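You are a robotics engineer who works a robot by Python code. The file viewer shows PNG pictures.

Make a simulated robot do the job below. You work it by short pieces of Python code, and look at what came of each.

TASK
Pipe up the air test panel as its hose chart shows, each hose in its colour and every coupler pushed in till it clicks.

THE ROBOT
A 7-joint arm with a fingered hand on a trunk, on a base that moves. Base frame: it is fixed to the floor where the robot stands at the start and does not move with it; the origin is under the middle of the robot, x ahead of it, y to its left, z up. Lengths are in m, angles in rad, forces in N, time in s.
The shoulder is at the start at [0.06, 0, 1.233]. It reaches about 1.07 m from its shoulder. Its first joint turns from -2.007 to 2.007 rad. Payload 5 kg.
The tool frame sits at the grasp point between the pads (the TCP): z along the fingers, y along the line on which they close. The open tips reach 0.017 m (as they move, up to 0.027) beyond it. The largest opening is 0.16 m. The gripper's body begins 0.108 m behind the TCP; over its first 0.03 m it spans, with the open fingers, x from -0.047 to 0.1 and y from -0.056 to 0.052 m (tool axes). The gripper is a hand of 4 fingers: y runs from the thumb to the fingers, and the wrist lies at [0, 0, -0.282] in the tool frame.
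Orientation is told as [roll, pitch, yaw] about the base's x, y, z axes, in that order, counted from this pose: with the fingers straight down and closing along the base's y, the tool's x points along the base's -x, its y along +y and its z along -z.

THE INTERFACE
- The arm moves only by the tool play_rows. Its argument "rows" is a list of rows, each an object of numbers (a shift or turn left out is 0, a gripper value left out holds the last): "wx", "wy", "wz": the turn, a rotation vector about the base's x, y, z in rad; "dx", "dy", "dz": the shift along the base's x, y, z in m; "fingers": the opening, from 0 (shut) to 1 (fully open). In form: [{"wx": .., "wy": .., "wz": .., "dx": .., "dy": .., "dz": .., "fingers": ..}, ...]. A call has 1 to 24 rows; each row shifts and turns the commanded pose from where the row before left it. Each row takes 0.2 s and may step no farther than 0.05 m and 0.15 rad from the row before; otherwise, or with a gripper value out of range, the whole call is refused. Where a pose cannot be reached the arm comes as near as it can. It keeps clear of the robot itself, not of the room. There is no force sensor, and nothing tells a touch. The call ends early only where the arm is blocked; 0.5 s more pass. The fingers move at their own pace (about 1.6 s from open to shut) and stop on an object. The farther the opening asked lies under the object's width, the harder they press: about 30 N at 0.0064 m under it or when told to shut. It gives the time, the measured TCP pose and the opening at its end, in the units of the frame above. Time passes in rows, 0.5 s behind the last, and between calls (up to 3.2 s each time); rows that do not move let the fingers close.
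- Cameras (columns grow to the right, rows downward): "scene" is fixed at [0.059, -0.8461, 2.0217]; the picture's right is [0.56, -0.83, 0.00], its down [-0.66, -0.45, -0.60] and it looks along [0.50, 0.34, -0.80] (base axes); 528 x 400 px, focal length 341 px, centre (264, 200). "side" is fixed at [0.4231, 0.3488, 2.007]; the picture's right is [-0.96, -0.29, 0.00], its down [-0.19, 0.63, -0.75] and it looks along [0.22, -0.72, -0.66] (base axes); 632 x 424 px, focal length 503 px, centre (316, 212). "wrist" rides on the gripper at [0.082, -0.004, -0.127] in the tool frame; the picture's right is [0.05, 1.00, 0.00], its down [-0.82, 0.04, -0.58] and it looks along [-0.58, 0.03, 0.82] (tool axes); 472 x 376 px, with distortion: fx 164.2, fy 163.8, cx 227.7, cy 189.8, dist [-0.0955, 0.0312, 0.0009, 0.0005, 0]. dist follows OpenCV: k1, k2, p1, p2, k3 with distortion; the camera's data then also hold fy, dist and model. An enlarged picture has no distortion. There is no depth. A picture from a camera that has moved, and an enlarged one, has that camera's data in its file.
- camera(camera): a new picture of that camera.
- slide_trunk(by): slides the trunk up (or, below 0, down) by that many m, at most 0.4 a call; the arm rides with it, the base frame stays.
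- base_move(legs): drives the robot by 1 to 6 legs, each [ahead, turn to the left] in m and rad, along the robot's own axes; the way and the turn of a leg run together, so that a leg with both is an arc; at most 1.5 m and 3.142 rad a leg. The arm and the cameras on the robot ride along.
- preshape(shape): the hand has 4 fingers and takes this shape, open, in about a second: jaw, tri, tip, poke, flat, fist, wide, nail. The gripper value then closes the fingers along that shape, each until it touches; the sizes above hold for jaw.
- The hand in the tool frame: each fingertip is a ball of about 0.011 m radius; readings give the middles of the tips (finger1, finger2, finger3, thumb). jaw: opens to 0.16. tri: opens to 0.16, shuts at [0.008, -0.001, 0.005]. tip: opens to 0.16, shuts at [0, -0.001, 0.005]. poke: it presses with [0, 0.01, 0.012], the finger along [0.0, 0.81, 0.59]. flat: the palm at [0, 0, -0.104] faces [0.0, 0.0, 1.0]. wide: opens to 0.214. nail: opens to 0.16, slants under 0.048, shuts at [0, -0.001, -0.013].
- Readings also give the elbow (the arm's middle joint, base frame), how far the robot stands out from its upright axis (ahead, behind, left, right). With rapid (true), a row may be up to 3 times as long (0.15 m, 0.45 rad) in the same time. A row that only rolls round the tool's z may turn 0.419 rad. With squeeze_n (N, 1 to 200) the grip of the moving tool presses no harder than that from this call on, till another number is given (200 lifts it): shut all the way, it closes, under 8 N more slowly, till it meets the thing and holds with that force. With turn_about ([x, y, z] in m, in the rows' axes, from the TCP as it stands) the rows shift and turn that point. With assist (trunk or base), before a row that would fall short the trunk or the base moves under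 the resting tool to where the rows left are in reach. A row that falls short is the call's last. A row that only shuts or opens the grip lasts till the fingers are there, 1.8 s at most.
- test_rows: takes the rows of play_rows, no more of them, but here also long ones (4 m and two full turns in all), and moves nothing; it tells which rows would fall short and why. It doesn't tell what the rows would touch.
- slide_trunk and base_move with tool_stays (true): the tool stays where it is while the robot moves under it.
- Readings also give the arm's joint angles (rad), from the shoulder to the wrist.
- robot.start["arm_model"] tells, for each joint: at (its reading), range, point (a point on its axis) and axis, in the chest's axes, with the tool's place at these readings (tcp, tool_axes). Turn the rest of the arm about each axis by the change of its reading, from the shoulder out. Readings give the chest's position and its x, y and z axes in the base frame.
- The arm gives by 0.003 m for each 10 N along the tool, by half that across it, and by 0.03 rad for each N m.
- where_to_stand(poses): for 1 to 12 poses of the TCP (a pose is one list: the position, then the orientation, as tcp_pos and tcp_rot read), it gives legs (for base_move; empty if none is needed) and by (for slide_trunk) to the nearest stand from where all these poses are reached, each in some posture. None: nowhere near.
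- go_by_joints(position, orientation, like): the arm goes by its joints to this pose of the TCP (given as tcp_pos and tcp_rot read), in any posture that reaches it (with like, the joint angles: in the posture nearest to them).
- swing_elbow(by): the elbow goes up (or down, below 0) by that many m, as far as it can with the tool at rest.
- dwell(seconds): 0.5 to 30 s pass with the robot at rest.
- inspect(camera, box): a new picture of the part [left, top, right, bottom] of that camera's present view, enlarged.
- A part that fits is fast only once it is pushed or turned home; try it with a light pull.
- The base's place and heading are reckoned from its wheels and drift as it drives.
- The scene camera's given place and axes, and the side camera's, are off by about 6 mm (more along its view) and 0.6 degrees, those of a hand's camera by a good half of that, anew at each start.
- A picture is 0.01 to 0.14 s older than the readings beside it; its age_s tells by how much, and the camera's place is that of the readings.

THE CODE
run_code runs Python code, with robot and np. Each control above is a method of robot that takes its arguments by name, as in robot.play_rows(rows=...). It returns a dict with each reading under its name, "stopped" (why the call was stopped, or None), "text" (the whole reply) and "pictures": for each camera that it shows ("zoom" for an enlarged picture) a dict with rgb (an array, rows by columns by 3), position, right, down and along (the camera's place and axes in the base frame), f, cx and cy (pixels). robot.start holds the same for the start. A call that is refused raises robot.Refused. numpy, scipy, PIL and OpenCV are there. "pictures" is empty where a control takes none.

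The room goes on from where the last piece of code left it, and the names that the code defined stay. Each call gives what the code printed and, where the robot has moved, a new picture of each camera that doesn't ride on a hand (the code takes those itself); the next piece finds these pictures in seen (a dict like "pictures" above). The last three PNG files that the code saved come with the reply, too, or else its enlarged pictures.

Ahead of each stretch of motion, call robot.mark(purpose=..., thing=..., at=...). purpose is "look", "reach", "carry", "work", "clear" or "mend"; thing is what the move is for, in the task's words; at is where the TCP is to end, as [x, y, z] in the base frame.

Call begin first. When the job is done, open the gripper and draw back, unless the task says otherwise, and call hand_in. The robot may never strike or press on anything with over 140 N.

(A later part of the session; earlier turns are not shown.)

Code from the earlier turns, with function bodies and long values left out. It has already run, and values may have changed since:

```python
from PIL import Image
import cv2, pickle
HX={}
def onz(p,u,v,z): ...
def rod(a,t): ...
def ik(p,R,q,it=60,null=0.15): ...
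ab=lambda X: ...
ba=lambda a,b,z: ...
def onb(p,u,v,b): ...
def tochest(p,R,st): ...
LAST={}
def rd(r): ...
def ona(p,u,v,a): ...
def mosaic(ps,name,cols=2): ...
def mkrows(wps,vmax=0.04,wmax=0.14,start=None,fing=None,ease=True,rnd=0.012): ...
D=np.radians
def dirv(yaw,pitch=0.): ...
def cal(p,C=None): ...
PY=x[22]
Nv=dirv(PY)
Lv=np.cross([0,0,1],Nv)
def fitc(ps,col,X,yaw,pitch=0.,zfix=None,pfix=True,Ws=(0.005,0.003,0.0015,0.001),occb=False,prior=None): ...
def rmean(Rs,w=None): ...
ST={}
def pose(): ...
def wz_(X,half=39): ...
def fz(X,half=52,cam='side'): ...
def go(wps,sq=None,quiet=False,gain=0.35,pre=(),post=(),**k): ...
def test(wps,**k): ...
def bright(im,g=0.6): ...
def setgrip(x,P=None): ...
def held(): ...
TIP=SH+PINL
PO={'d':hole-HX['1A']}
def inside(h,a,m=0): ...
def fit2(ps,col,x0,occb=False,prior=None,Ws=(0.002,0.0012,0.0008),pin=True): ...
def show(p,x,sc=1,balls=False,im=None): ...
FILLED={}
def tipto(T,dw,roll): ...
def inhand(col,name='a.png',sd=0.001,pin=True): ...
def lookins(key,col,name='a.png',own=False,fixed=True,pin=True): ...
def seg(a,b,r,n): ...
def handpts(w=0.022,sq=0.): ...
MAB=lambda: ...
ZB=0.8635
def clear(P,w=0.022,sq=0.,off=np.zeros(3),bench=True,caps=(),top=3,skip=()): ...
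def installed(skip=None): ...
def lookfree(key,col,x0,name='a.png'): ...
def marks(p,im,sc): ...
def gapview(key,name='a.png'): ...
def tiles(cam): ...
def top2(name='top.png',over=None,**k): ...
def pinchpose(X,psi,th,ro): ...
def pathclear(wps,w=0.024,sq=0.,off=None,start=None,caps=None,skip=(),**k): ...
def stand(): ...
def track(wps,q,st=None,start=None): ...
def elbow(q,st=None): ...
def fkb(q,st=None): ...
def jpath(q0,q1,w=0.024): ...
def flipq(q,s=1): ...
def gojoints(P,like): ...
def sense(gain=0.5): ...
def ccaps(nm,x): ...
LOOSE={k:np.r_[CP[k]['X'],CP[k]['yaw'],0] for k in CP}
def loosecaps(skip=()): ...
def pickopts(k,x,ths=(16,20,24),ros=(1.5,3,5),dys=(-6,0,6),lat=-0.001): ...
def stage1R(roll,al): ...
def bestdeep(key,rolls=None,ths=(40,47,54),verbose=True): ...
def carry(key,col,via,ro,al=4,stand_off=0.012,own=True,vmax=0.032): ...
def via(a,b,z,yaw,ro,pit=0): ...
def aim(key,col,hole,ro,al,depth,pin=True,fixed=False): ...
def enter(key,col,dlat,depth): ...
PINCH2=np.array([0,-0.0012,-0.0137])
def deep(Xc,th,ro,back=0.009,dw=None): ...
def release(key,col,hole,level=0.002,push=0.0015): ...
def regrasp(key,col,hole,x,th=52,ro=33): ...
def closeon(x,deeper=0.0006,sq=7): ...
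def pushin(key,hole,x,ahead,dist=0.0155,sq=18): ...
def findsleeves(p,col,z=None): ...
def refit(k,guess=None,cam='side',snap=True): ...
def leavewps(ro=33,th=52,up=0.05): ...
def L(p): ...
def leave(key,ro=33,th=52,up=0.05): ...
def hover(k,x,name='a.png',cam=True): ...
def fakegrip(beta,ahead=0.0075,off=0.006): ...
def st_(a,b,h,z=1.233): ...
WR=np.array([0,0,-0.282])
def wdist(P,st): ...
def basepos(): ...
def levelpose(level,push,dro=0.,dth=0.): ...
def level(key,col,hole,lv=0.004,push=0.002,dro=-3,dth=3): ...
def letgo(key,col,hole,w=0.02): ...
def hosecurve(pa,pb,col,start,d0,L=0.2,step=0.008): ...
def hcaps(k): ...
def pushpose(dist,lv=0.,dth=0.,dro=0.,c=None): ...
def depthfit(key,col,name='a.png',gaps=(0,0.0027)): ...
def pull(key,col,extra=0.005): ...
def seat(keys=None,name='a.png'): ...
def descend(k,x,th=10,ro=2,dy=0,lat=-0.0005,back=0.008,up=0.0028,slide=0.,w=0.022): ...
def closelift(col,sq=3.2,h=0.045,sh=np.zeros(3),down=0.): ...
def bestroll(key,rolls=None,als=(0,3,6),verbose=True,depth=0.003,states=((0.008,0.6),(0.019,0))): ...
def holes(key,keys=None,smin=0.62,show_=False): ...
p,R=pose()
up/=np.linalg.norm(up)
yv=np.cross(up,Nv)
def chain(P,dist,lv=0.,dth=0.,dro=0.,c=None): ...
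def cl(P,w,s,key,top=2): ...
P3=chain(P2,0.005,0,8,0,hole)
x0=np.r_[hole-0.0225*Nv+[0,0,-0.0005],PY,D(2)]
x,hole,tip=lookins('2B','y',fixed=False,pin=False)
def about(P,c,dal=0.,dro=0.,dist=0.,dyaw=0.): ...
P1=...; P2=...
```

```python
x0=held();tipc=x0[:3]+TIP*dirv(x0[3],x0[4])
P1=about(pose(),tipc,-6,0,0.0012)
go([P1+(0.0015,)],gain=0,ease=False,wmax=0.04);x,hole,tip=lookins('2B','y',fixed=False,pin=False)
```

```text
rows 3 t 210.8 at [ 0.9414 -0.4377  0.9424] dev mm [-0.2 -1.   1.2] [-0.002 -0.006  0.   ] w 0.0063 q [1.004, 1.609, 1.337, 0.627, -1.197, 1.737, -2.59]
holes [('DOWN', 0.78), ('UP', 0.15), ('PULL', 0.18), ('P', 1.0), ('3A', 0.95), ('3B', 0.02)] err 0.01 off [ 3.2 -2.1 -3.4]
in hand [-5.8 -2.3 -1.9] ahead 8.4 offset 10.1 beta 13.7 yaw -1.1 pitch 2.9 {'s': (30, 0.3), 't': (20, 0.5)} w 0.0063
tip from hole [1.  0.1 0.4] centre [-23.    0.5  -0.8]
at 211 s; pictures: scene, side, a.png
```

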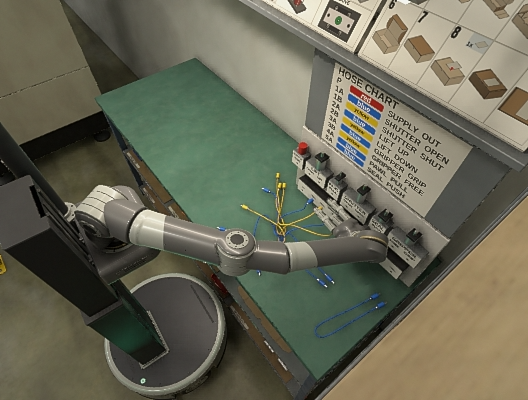

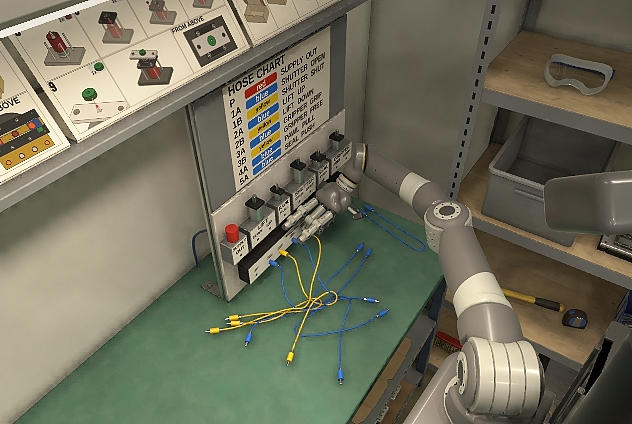

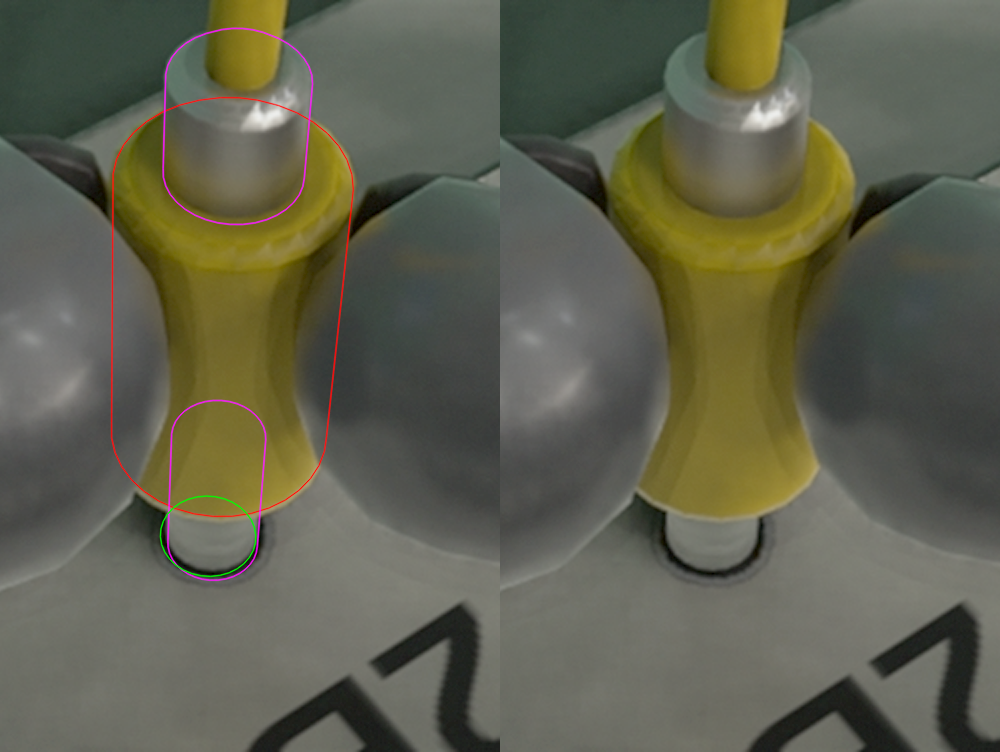

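```python
P2=about(pose(),hole,0,0,0.0065)
go([P2+(0.0033,)],gain=0,ease=False,sq=10,pre=[{}]);print(LAST['fingertips'])
try: x,hole,tip=lookins('2B','y',fixed=True,pin=False)
except Exception as e: print(e);gapview('2B')
```

```text
rows 3 t 211.8 at [ 0.9479 -0.4377  0.9424] dev mm [-1.7 -1.6  0.2] [-0.003 -0.004  0.001] w 0.0042 q [0.974, 1.613, 1.33, 0.578, -1.197, 1.758, -2.611]
[[0.0294, 0.0994, 0.0019], [-0.0001, 0.0126, -0.0107], [-0.0292, 0.0962, 0.0038], [0.0002, -0.017, -0.0126]]
holes [('DOWN', 1.0), ('UP', 0.99), ('PULL', 0.16), ('P', 1.0), ('3A', 0.98), ('3B', 0.13)] err 1.8 off [ 4.1 -1.7 -2.5]
in hand [-5.  -2.1 -2. ] ahead 7.5 offset 10.3 beta 13.3 yaw -0.5 pitch 3.9 {'s': (28, 0.5), 't': (20, 0.3)} w 0.0042
tip from hole [ 5.8  0.2 -0.1] centre [-18.1   0.4  -1.7]
at 212 s; pictures: scene, side, a.png
```

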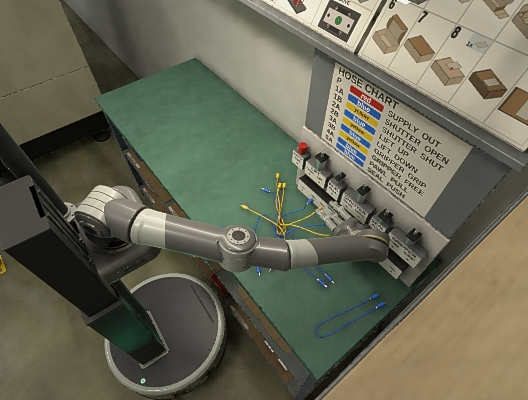

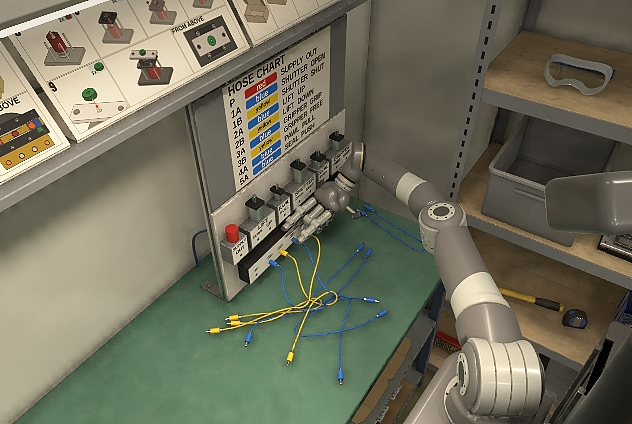

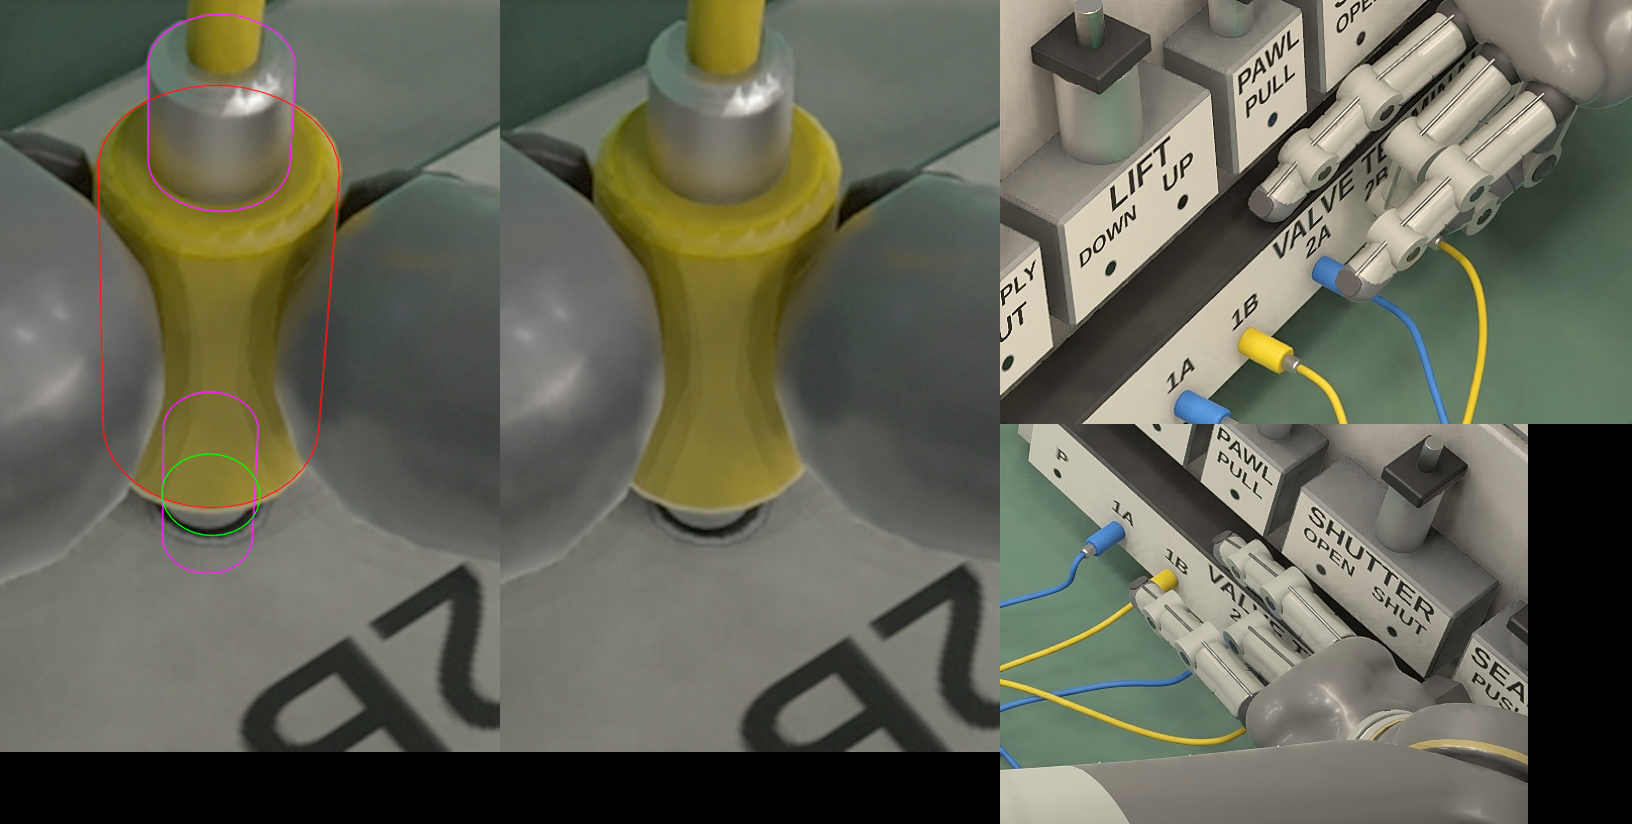

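```python
def regrasp(key,col,hole,depth,th=45,ro=35,dro0=-3,pit=3.):
    dC=dirv(PY,D(pit));Xc=hole+depth*Nv-TIP*dC;P1=deep(Xc,th,ro,back=0.0085,dw=dC)
    P0=chain(pose(),-0.001,0,7,dro0,hole);print(cl(P0,0.02,0,key),cl(P1,0.022,0,key))
    p,R=P0;pc=p+R@PINCH2;Rm=rmean([R,P1[1]]);Pm=(0.5*(pc+P1[0]+P1[1]@PINCH2)-0.001*Nv-Rm@PINCH2,Rm)
    rows,_=mkrows([P0+(0.002,)],start=pose(),fing=0.022,wmax=0.045,ease=False);ST['cmd']=P0
    go([Pm+(0.005,),P1+(0.004,)],pre=rows+[{}],fing=0.022,gain=0,wmax=0.13,post=[{}],sq=30)
    q=wz_(Xc+0.003*Nv,39);x0=np.r_[Xc,PY,D(pit)];y,n,e=fitc([q],col,Xc,PY,D(pit),occb=True,pfix=False,prior=lambda y:np.r_[((y[:3]-Xc)@q['along'])/0.0007,(y[3:]-x0[3:])/0.01])
    p,R=pose();d=dirv(y[3],y[4]);v=y[:3]-(p+R@PINCH2);yv=R[:,1]-d*(R[:,1]@d);yv/=np.linalg.norm(yv);e3=np.array([v@d,v@yv,v@np.cross(d,yv)])
    print('yaw',round(np.degrees(y[3]-PY),1),'pitch',round(np.degrees(y[4]),1),'from pinch: ahead,y,up',np.round(1000*e3,1),'moved',np.round(1000*ab(y[:3]-Xc),1),n,round(e,2))
    return y,np.hstack([bright(show(q,y,1,True),.6),bright(q['rgb'],.6)])
hole=HX['2B']+ba(0.003,-0.0025,-0.0027)
xf,im=regrasp('2B','y',hole,0.0062,45,35);Image.fromarray(im).save('a.png')
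```

```text
[(1.0, 'front', 'pawl'), (8.8, 'front', 'shutter')] [(6.0, 'front', 'pawl'), (13.9, 'finger', '2A')]
rows 10 t 214.2 at [ 0.9526 -0.436   0.9363] dev mm [0.3 0.5 1.5] [-0.003 -0.004  0.004] w 0.0217 q [1.433, 1.756, 1.468, 1.342, -1.161, 0.888, -2.084]
yaw 7.1 pitch -4.3 from pinch: ahead,y,up [ 6.9 -0.2 -1.3] moved [-1.8  1.5 -2.1] 82 0.44
at 214 s; pictures: scene, side, a.png
```

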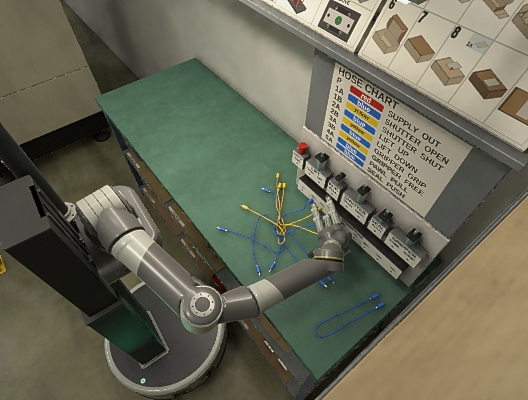

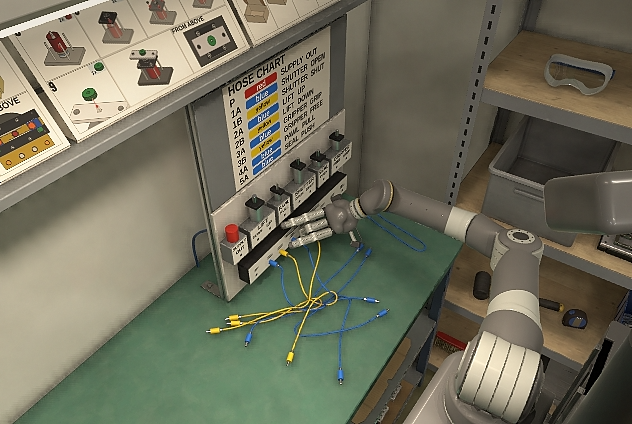

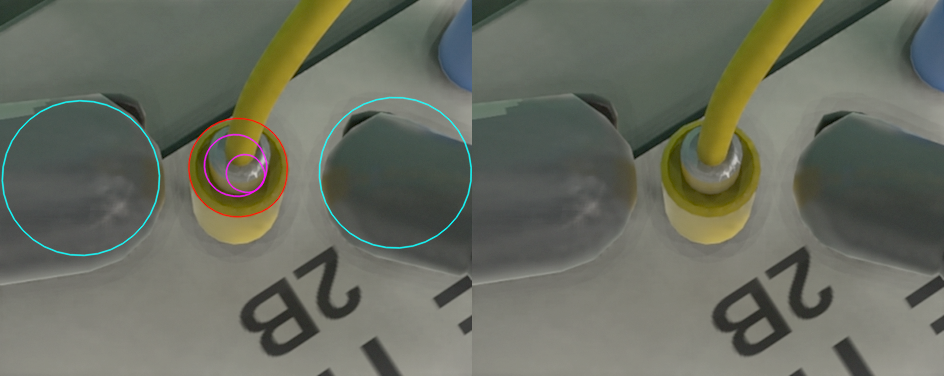

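```python
def axes():
    R=pose()[1];up=np.cross(Nv,R[:,1]);up/=np.linalg.norm(up);return np.cross(up,Nv),up
def press(key,col,gap,dy=0.,du=-0.001,dz=0.001,extra=0.009):
    p,R=pose();yv,up=axes();p1=p+dy*yv+du*up
    rows,_=mkrows([(p1,R,0.003)],start=pose(),ease=False);r=rd(robot.play_rows(rows=rows+[dict(fingers=0.0)],squeeze_n=8));ST['cmd']=(p1,R)
    go([(p1+[0,0,dz]+0.002*Nv,R,0.0025),(p1+[0,0,dz]+(gap+extra)*Nv,R,0.003)],gain=0,ease=False,sq=23,post=[{}]);print(LAST['fingertips']);gapview(key,'b.png')
press('2B','y',0.0058,dy=-0.0005)
try: x,hole=depthfit('2B','y')
except Exception as e: print(e)
```

```text
rows 7 t 217.1 at [ 0.9674 -0.4358  0.9362] dev mm [-6.2 -0.1  0.7] [-0.    -0.006  0.004] w 0.0088 q [1.403, 1.758, 1.471, 1.306, -1.152, 0.894, -2.094]
[[0.0293, 0.0948, 0.005], [0.0005, 0.0138, -0.0127], [-0.0301, 0.0942, 0.0036], [-0.0008, -0.0167, -0.0151]]
holes [('DOWN', 0.18), ('UP', 0.99), ('PULL', 0.2), ('OPEN', 0.24), ('P', 0.15), ('3A', 0.98), ('3B', 0.15)] err 0.02 off [ 8.4 -3.6 -2.7]
gap -3.1 yaw 0.2 pitch 0.6 {'s': (17, 1.2), 't': (0, None)}
gap 0.7 yaw 3.6 pitch -4.6 {'s': (32, 0.3), 't': (0, None)}
at 217 s; pictures: scene, side, b.png, a.png
```

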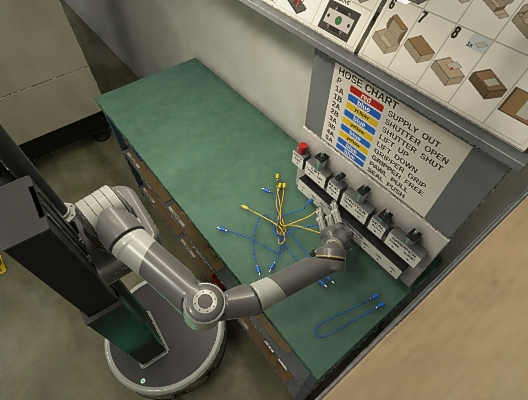

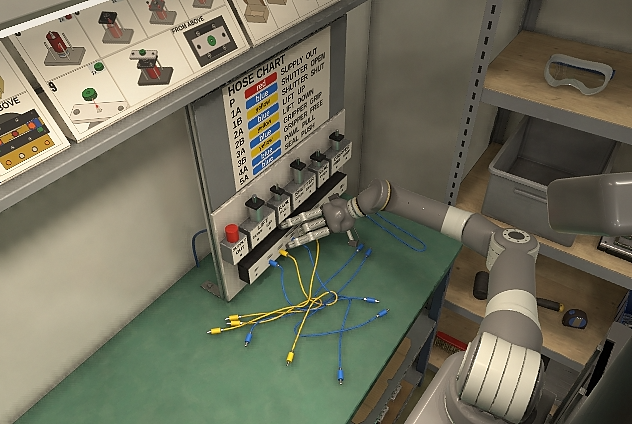

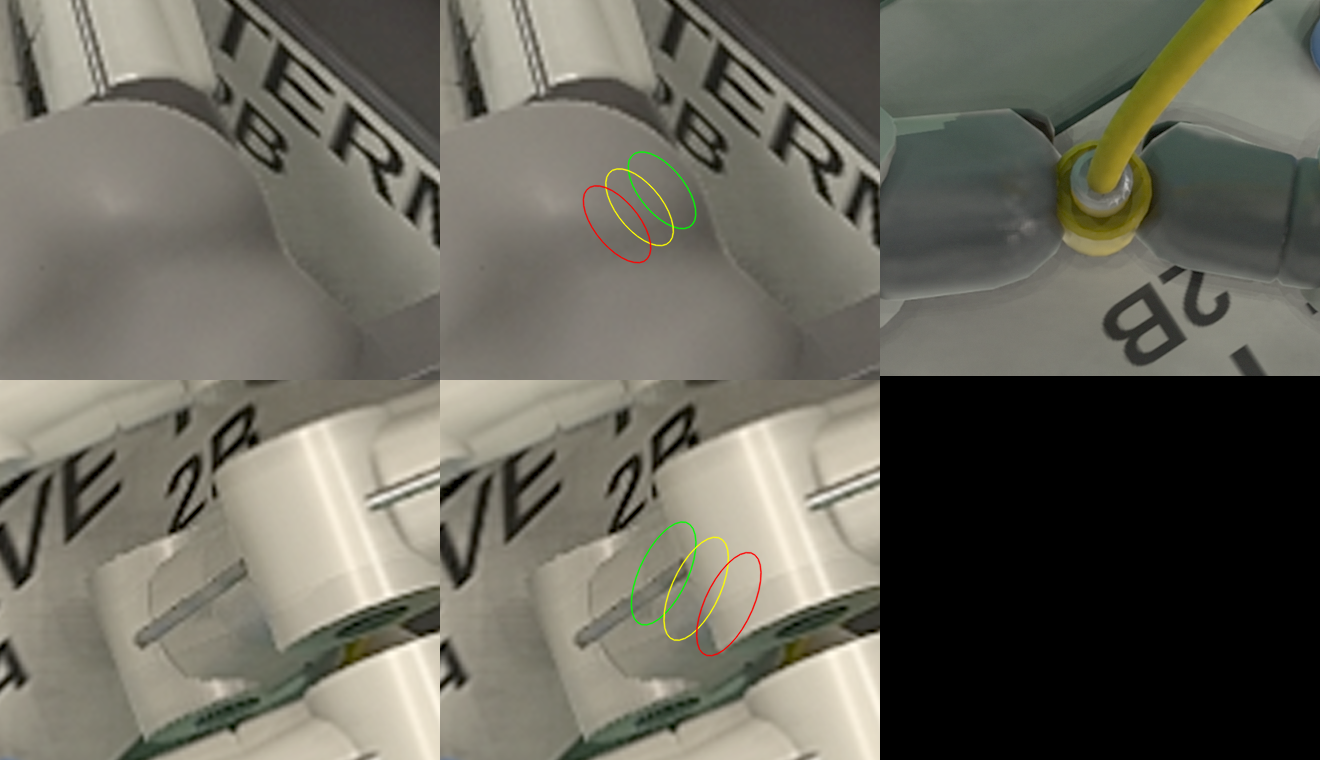

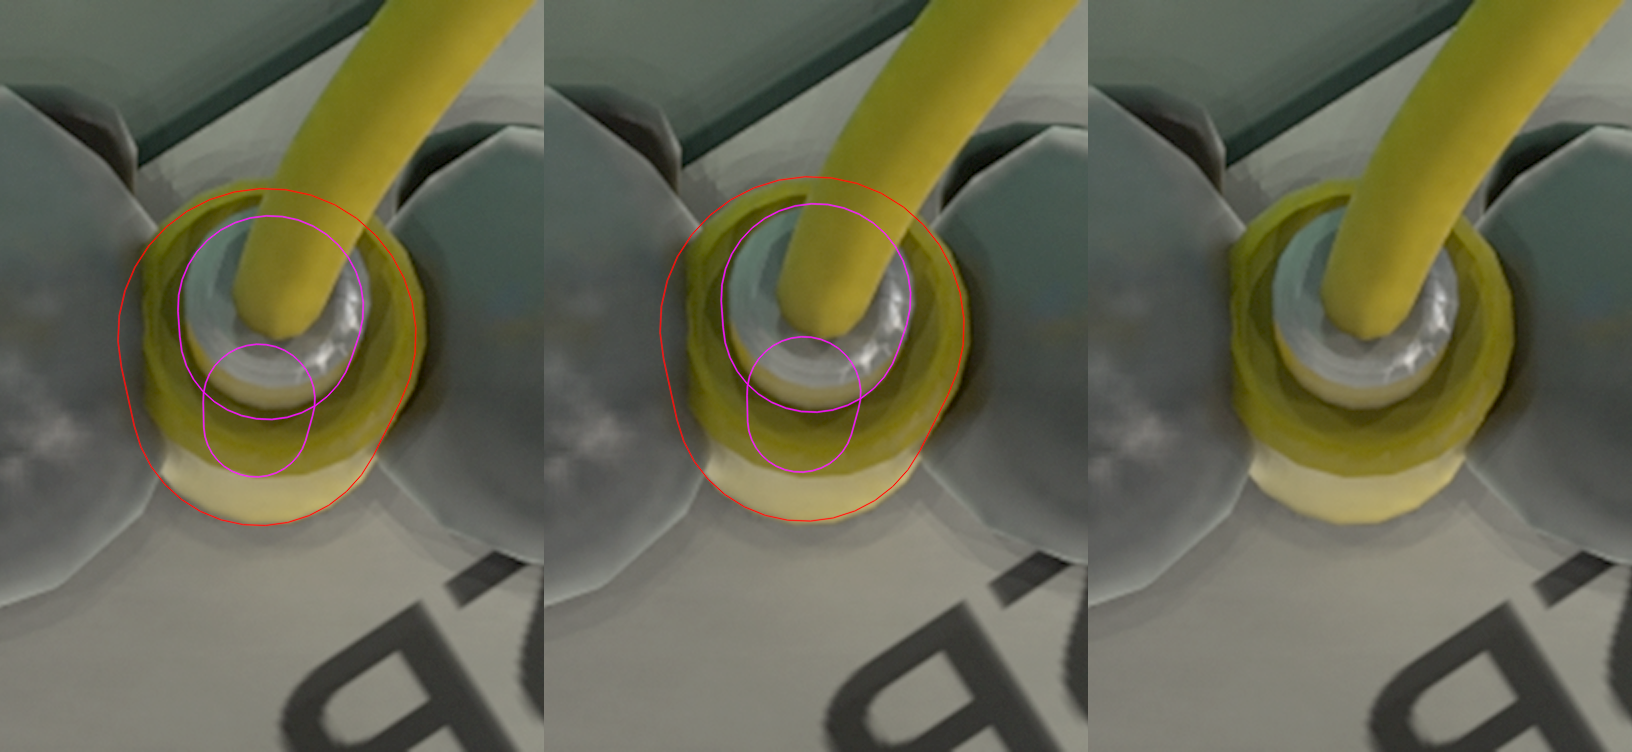

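```python
def rearsize(col='y'):
    p,R=pose();q=wz_(p+R@PINCH2,26);return q
q0=rearsize();p,R=pose();go([(p+0.0025*Nv,R,0.0013)],gain=0,ease=False,sq=25,post=[{}]);q1=rearsize()
mosaic([bright(cv2.resize(q['rgb'],None,fx=2,fy=2,interpolation=cv2.INTER_CUBIC),.6)[:,200:744] for q in(q0,q1)],'a.png',2);print(LAST['fingertips'])
```

```text
rows 3 t 217.8 at [ 0.9699 -0.4358  0.9362] dev mm [-7.7  0.4  0.1] [ 0.002 -0.004  0.003] w 0.0094 q [1.401, 1.758, 1.471, 1.302, -1.152, 0.894, -2.094]
[[0.0293, 0.0948, 0.005], [0.0005, 0.0138, -0.0127], [-0.0301, 0.0942, 0.0036], [0.0001, -0.0171, -0.016]]
at 218 s; pictures: scene, side, a.png
```

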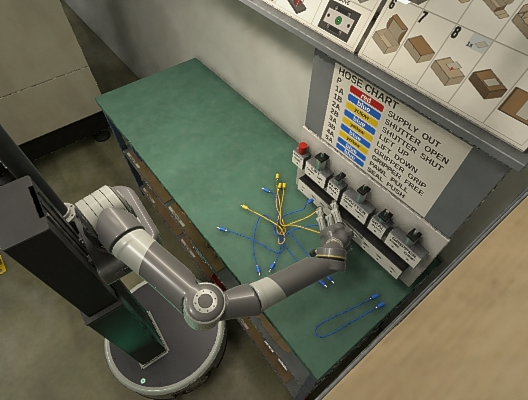

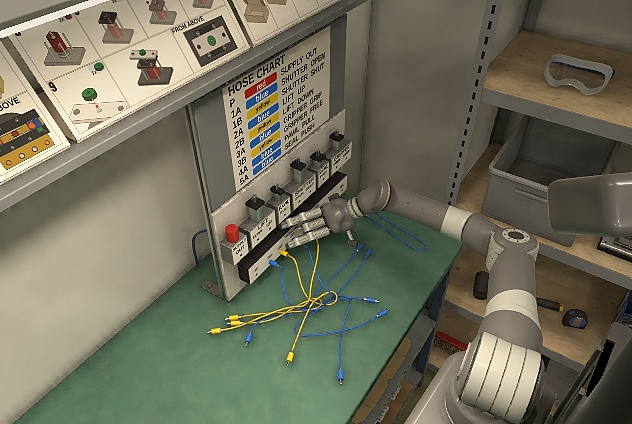

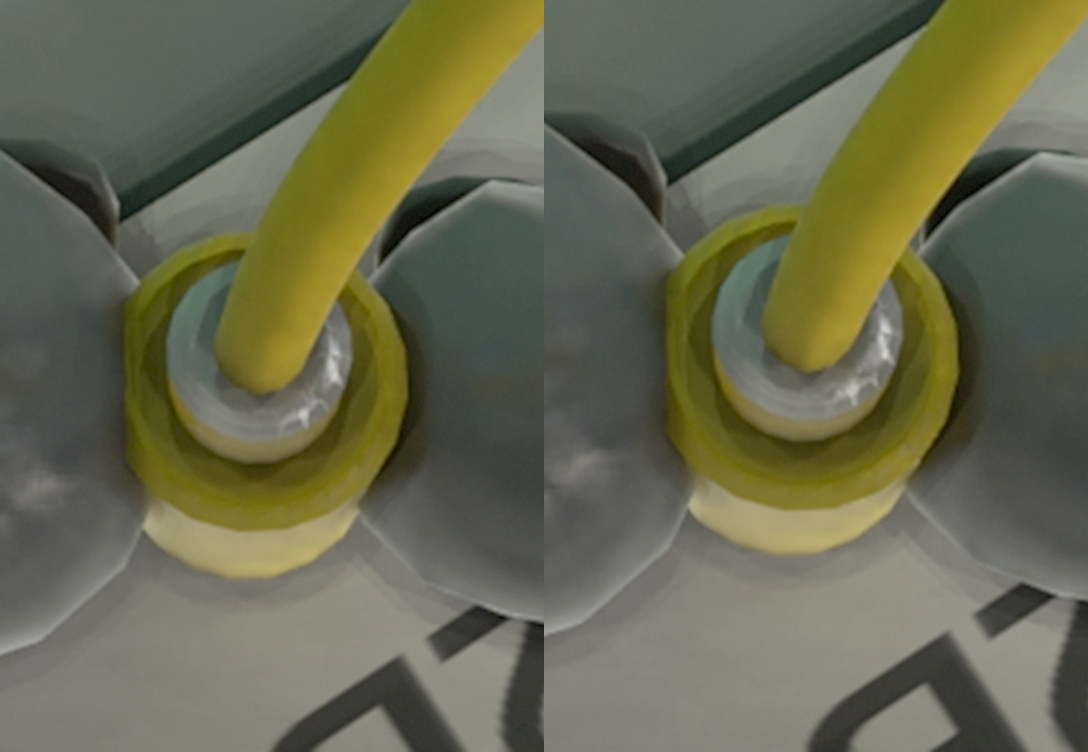

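```python
def pull(key,extra=0.005):
    p,R=pose();give=-ST['dev'][0]@Nv;q0=rearsize()
    robot.mark(purpose='work',thing='light pull on the coupler in '+key,at=L(p-(give+extra)*Nv))
    go([(p-(give+extra)*Nv,R,0.0035)],gain=0,ease=False,post=[{}]);q1=rearsize()
    mosaic([bright(cv2.resize(q['rgb'],None,fx=2,fy=2,interpolation=cv2.INTER_CUBIC),.6)[:,200:744] for q in(q0,q1)],'a.png',2)
pull('2B')
```

```text
rows 5 t 219.0 at [ 0.9572 -0.4358  0.9362] dev mm [1.9 0.9 0.9] [-0.002 -0.003  0.005] w 0.0074 q [1.415, 1.752, 1.466, 1.321, -1.15, 0.888, -2.093]
at 219 s; pictures: scene, side, a.png
```

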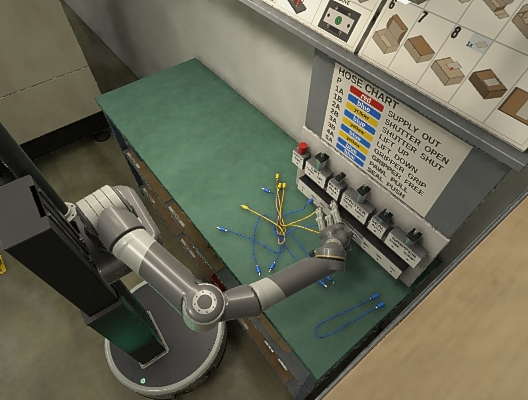

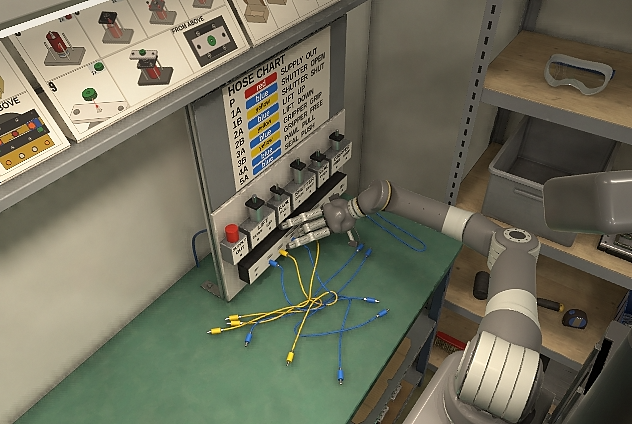

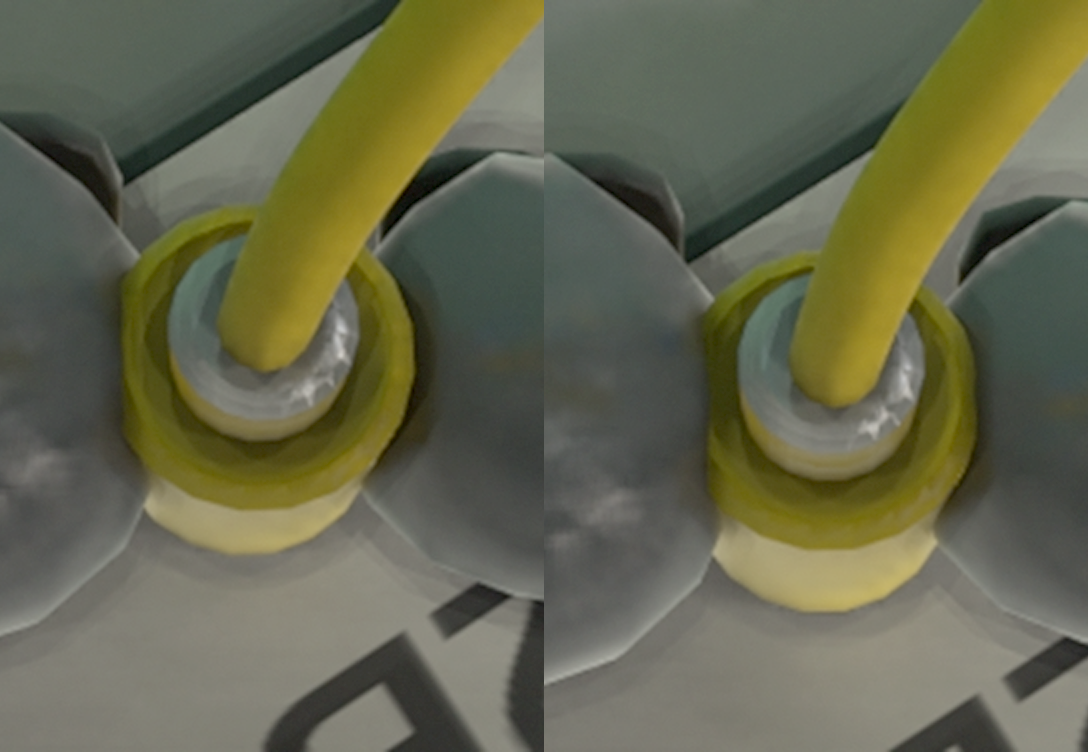

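```python
FILLED['2B']='y';LOOSE.pop('Y1b',None);PO['d']=ba(0.0025,-0.0027,-0.0025)
Zv=np.array([0,0,1.])
def Rc(psi,phi,rho):
    """hand pointing right along the panel's back: yawed psi toward the wall, pitched phi down, camera on top, rolled rho (fingers' side down)"""
    z=-Lv*np.cos(D(psi))+Nv*np.sin(D(psi));z=z*np.cos(D(phi))-Zv*np.sin(D(phi));x=Zv-z*(z@Zv);x/=np.linalg.norm(x);y=np.cross(z,x)
    c,s=np.cos(D(rho)),np.sin(D(rho));return np.c_[c*x+s*y,c*y-s*x,z]
for zs in(1.05,1.10):
  st=stand()[:3]+(zs,)
  for rho in(0,15,55):
    R=Rc(6,11,rho);W=ba(1.078,-0.088,0.975);P=(W-R@WR,R);sols=[]
    for q3 in(-1.2,0,1.2):
        for q5,q6 in((-1,1.5),(1,1.5),(-1,-1.5),(1,-1.5)):
            for q7 in(-2,0,2):
                q,e=ik(*tochest(*P,st),np.array([0,1.5,q3,0.5,q5,q6,q7]),it=40,null=0.05)
                if e<1e-3 and not any(np.abs(q-s).max()<0.5 for s in sols): sols.append(q)
    print(zs,rho,round(wdist(P,st),3),[np.round(s,2).tolist() for s in sols])
s=fz(ba(1.1,-0.2,1.02),45);sp=s;Image.fromarray(cv2.resize(bright(s['rgb'],.6),None,fx=2,fy=2,interpolation=cv2.INTER_CUBIC)).save('a.png')
```

```text
1.05 0 0.775 [[-0.29, 1.56, -1.14, 0.51, -0.66, 1.42, 2.87], [-0.3, 1.78, -1.98, 0.51, 0.24, 1.48, 2.63], [-0.3, 1.77, -1.95, 0.51, -2.08, -1.47, 0.35], [-0.01, 1.41, 0.18, 0.51, 2.08, -1.74, 0.87], [-0.22, 1.47, -0.67, 0.51, -1.19, 1.49, 2.96], [-0.17, 1.44, -0.45, 0.51, 2.61, -1.55, 0.74], [0.18, 1.57, 1.17, 0.51, 1.25, -2.04, 0.9], [-0.09, 1.41, -0.12, 0.51, -1.8, 1.65, 2.97], [0.17, 1.79, 2.06, 0.51, 2.09, 2.08, 2.43], [0.09, 1.88, 2.53, 0.51, -0.15, -1.99, 0.55], [0.17, 1.79, 2.06, 0.51, 0.36, -2.08, 0.7]]
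1.05 15 0.775 [[-0.29, 1.78, -2.01, 0.51, 0.27, 1.48, 2.89], [-0.3, 1.77, -1.94, 0.51, -2.1, -1.47, 0.61], [-0.02, 1.41, 0.17, 0.51, 2.09, -1.74, 1.13], [-0.19, 1.44, -0.52, 0.51, 2.68, -1.53, 0.99], [0.2, 1.63, 1.42, 0.51, 1.02, -2.08, 1.12], [0.17, 1.79, 2.05, 0.51, 2.1, 2.08, 2.69], [0.18, 1.77, 1.95, 0.51, 0.48, -2.09, 0.99]]
1.05 55 0.775 [[-0.26, 1.5, -0.88, 0.51, -0.95, 1.45, -2.4], [-0.16, 1.43, -0.42, 0.51, 2.58, -1.56, 1.71], [-0.29, 1.78, -1.99, 0.51, -2.04, -1.48, 1.31], [-0.31, 1.72, -1.76, 0.51, 0.02, 1.44, -2.62], [0.01, 1.42, 0.26, 0.51, 2.02, -1.77, 1.84], [0.19, 1.62, 1.37, 0.51, 2.8, 2.07, -2.72], [0.19, 1.73, 1.79, 0.51, 0.64, -2.1, 1.73], [-0.09, 1.41, -0.12, 0.51, -1.8, 1.65, -2.35], [0.17, 1.79, 2.04, 0.51, 2.12, 2.08, -2.89], [0.18, 1.56, 1.15, 0.51, 1.27, -2.04, 1.86]]
1.1 0 0.781 [[-0.23, 1.65, -1.12, 0.37, -0.7, 1.49, 2.9], [-0.23, 1.81, -1.98, 0.37, 0.19, 1.53, 2.72], [-0.24, 1.8, -1.94, 0.37, -2.1, -1.52, 0.48], [-0.02, 1.55, 0.2, 0.37, 2.05, -1.74, 0.86], [-0.14, 1.56, -0.42, 0.37, 2.61, -1.59, 0.77], [0.12, 1.67, 1.2, 0.37, 1.15, -1.95, 0.86], [-0.08, 1.55, -0.13, 0.37, -1.79, 1.65, 2.96], [0.11, 1.82, 2.07, 0.37, 2.14, 1.96, 2.57], [0.05, 1.89, 2.51, 0.37, -0.17, -1.9, 0.62], [0.13, 1.78, 1.83, 0.37, 0.53, -1.98, 0.77]]
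1.1 15 0.781 [[-0.23, 1.82, -2.01, 0.37, 0.23, 1.53, 2.98], [-0.24, 1.8, -1.93, 0.37, -2.11, -1.52, 0.74], [-0.06, 1.54, 0.02, 0.37, 2.21, -1.69, 1.1], [0.13, 1.71, 1.42, 0.37, 0.94, -1.97, 1.1], [0.11, 1.82, 2.03, 0.37, 2.17, 1.97, 2.84], [0.11, 1.82, 2.07, 0.37, 0.29, -1.97, 0.98]]
1.1 55 0.781 [[-0.21, 1.61, -0.89, 0.37, -0.95, 1.51, -2.39], [-0.25, 1.74, -1.6, 0.37, -0.19, 1.49, -2.52], [-0.13, 1.56, -0.37, 0.37, 2.57, -1.6, 1.74], [-0.23, 1.81, -1.98, 0.37, -2.05, -1.53, 1.43], [-0.0, 1.55, 0.29, 0.37, 1.97, -1.76, 1.83], [0.13, 1.71, 1.44, 0.37, 2.77, 1.97, -2.64], [0.13, 1.77, 1.74, 0.37, 0.63, -1.98, 1.75], [-0.08, 1.55, -0.13, 0.37, -1.79, 1.65, -2.36], [0.11, 1.82, 2.06, 0.37, 2.15, 1.97, -2.75], [0.11, 1.65, 1.13, 0.37, 1.22, -1.94, 1.83]]
at 219 s; pictures: a.png
```

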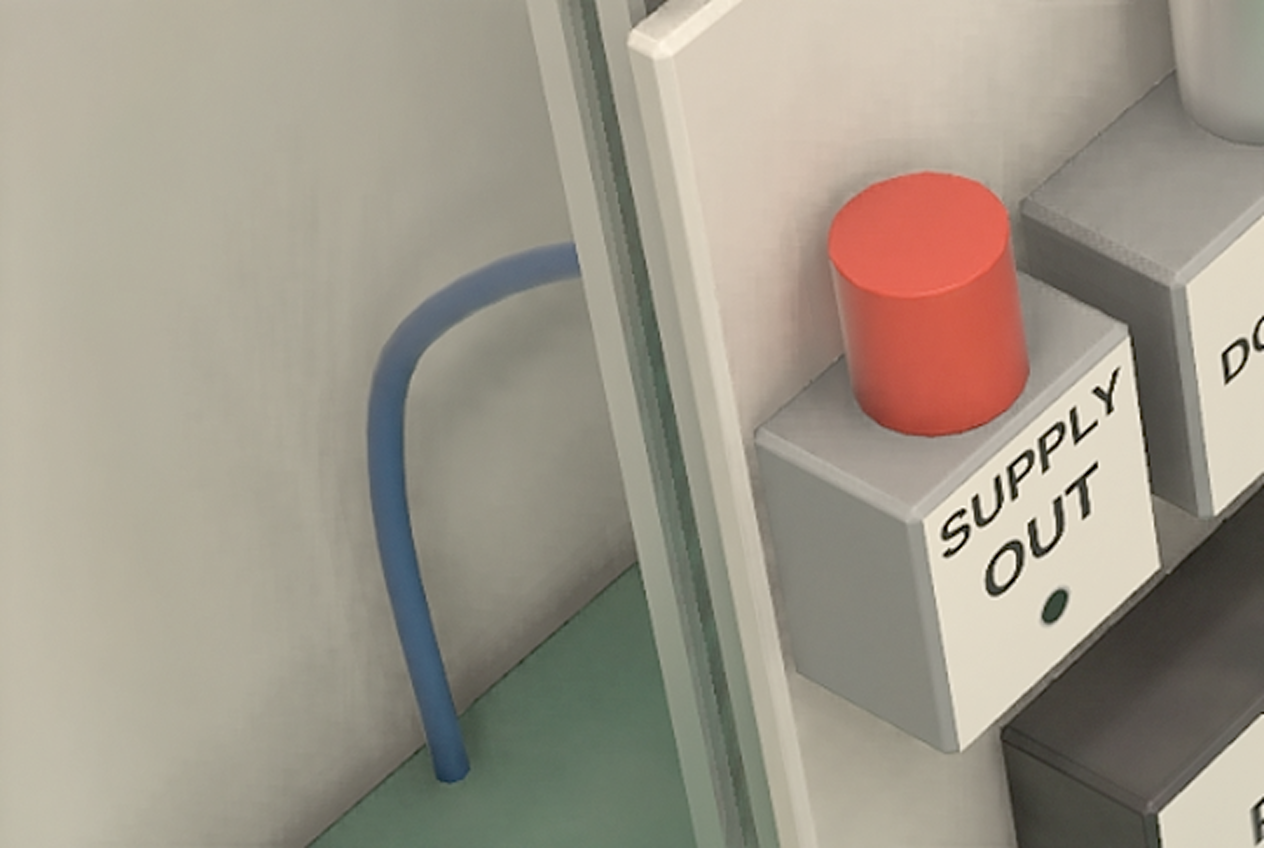

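```python
for b_ in(-0.195,-0.18): print([np.round(ab(onb(sp,u/2,v/2,b_))[[0,2]],3).tolist() for u,v in((452,775),(400,560),(385,440),(398,360),(450,305),(510,272),(578,258))])
print('base',ab(onz(sp,226,388,ZB)))
sd=cal(dict(robot.camera(camera='side')['pictures']['side'],cam='side'));print('wall corner',ab(ona(sd,362,100,1.2)),ab(ona(sd,359,180,1.2)))
w=leavewps(35,45);A=pinchpose(ba(0.76,-0.37,1.02),-45,22,4);pathclear(w+[A],w=0.021);r=test(w+[A])
if 'every row' in r['text']:
    w=leave('2B',35,45);go(w+[A],fing=0.022);seat(['2B']);top2()
```

```text
[[1.181, 0.871], [1.181, 0.937], [1.177, 0.974], [1.167, 1.003], [1.147, 1.029], [1.127, 1.049], [1.106, 1.064]]
[[1.16, 0.897], [1.161, 0.961], [1.157, 0.998], [1.147, 1.026], [1.128, 1.051], [1.108, 1.071], [1.087, 1.085]]
base [ 1.186  -0.1989  0.8635]
wall corner [ 1.2    -1.1968  0.969 ] [ 1.2    -1.2179  0.5371]
clear 32 [(3.3, 0, 'thumb', '2B'), (5.3, 0, 'finger', '2B'), (7.4, 0, 'front', 'pawl'), (38.1, 6, 'front', 'lift')]
11 rows: every row is in reach
rows 11 t 223.9 at [ 0.7655 -0.3717  1.0083] dev mm [-0.5 -0.2  2.4] [-0.003 -0.005  0.002] w 0.0212 q [1.482, 0.841, 1.23, 2.166, -1.735, 0.888, -0.379]
2B [(0.0, 155, 0.4), (0.2, 77, 0.41), (-0.2, 78, 0.5)]
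at 224 s; pictures: scene, side, a.png, top.png
```

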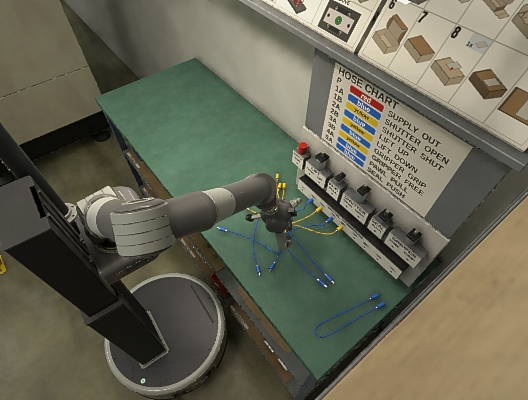

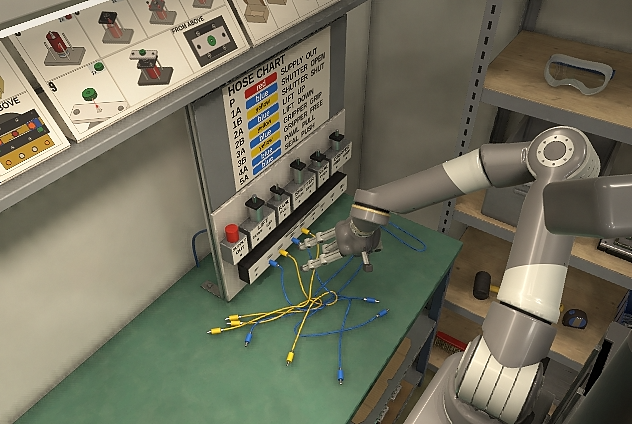

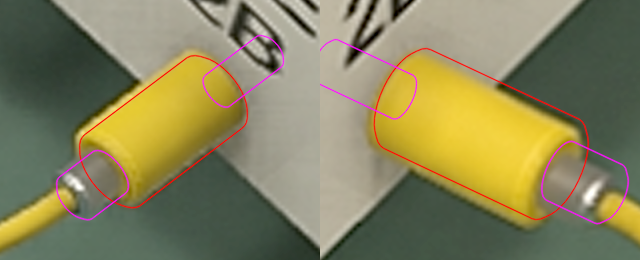

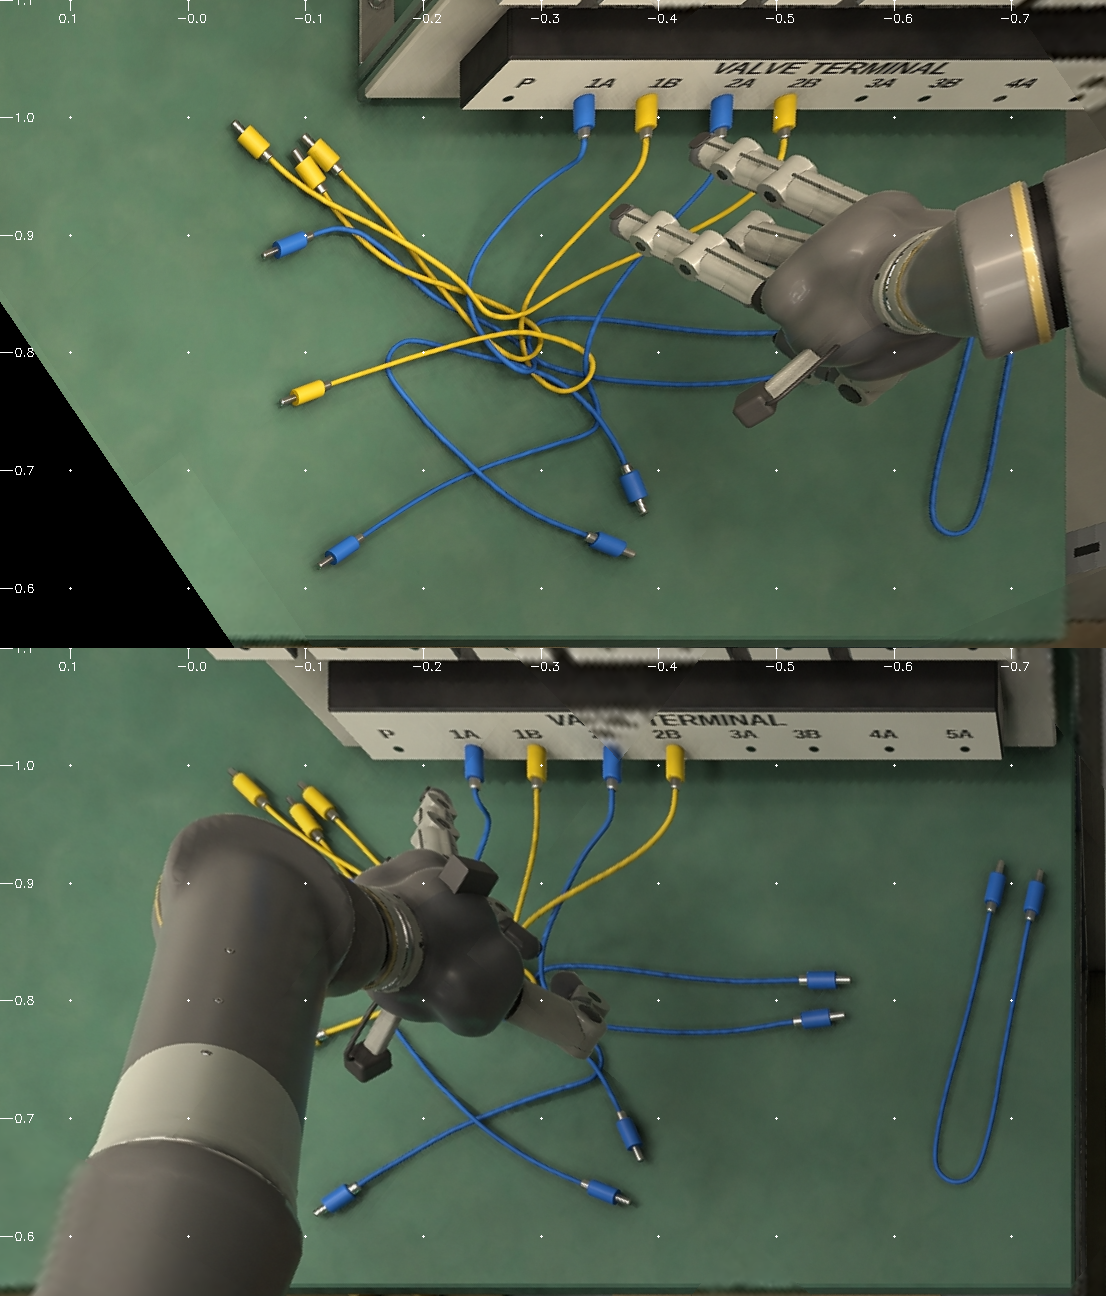

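```python
a=fz(ba(0.80,-0.265,0.875),36);q=wz_(ba(0.80,-0.27,0.87),110)
Image.fromarray(cv2.resize(bright(a['rgb'],.8),None,fx=2.2,fy=2.2,interpolation=cv2.INTER_CUBIC)).save('a.png')
a2=fz(ba(0.82,-0.24,0.875),90);Image.fromarray(cv2.resize(bright(a2['rgb'],.8),None,fx=2.2,fy=2.2,interpolation=cv2.INTER_CUBIC)).save('b.png')
```

```text
at 224 s; pictures: a.png, b.png
```

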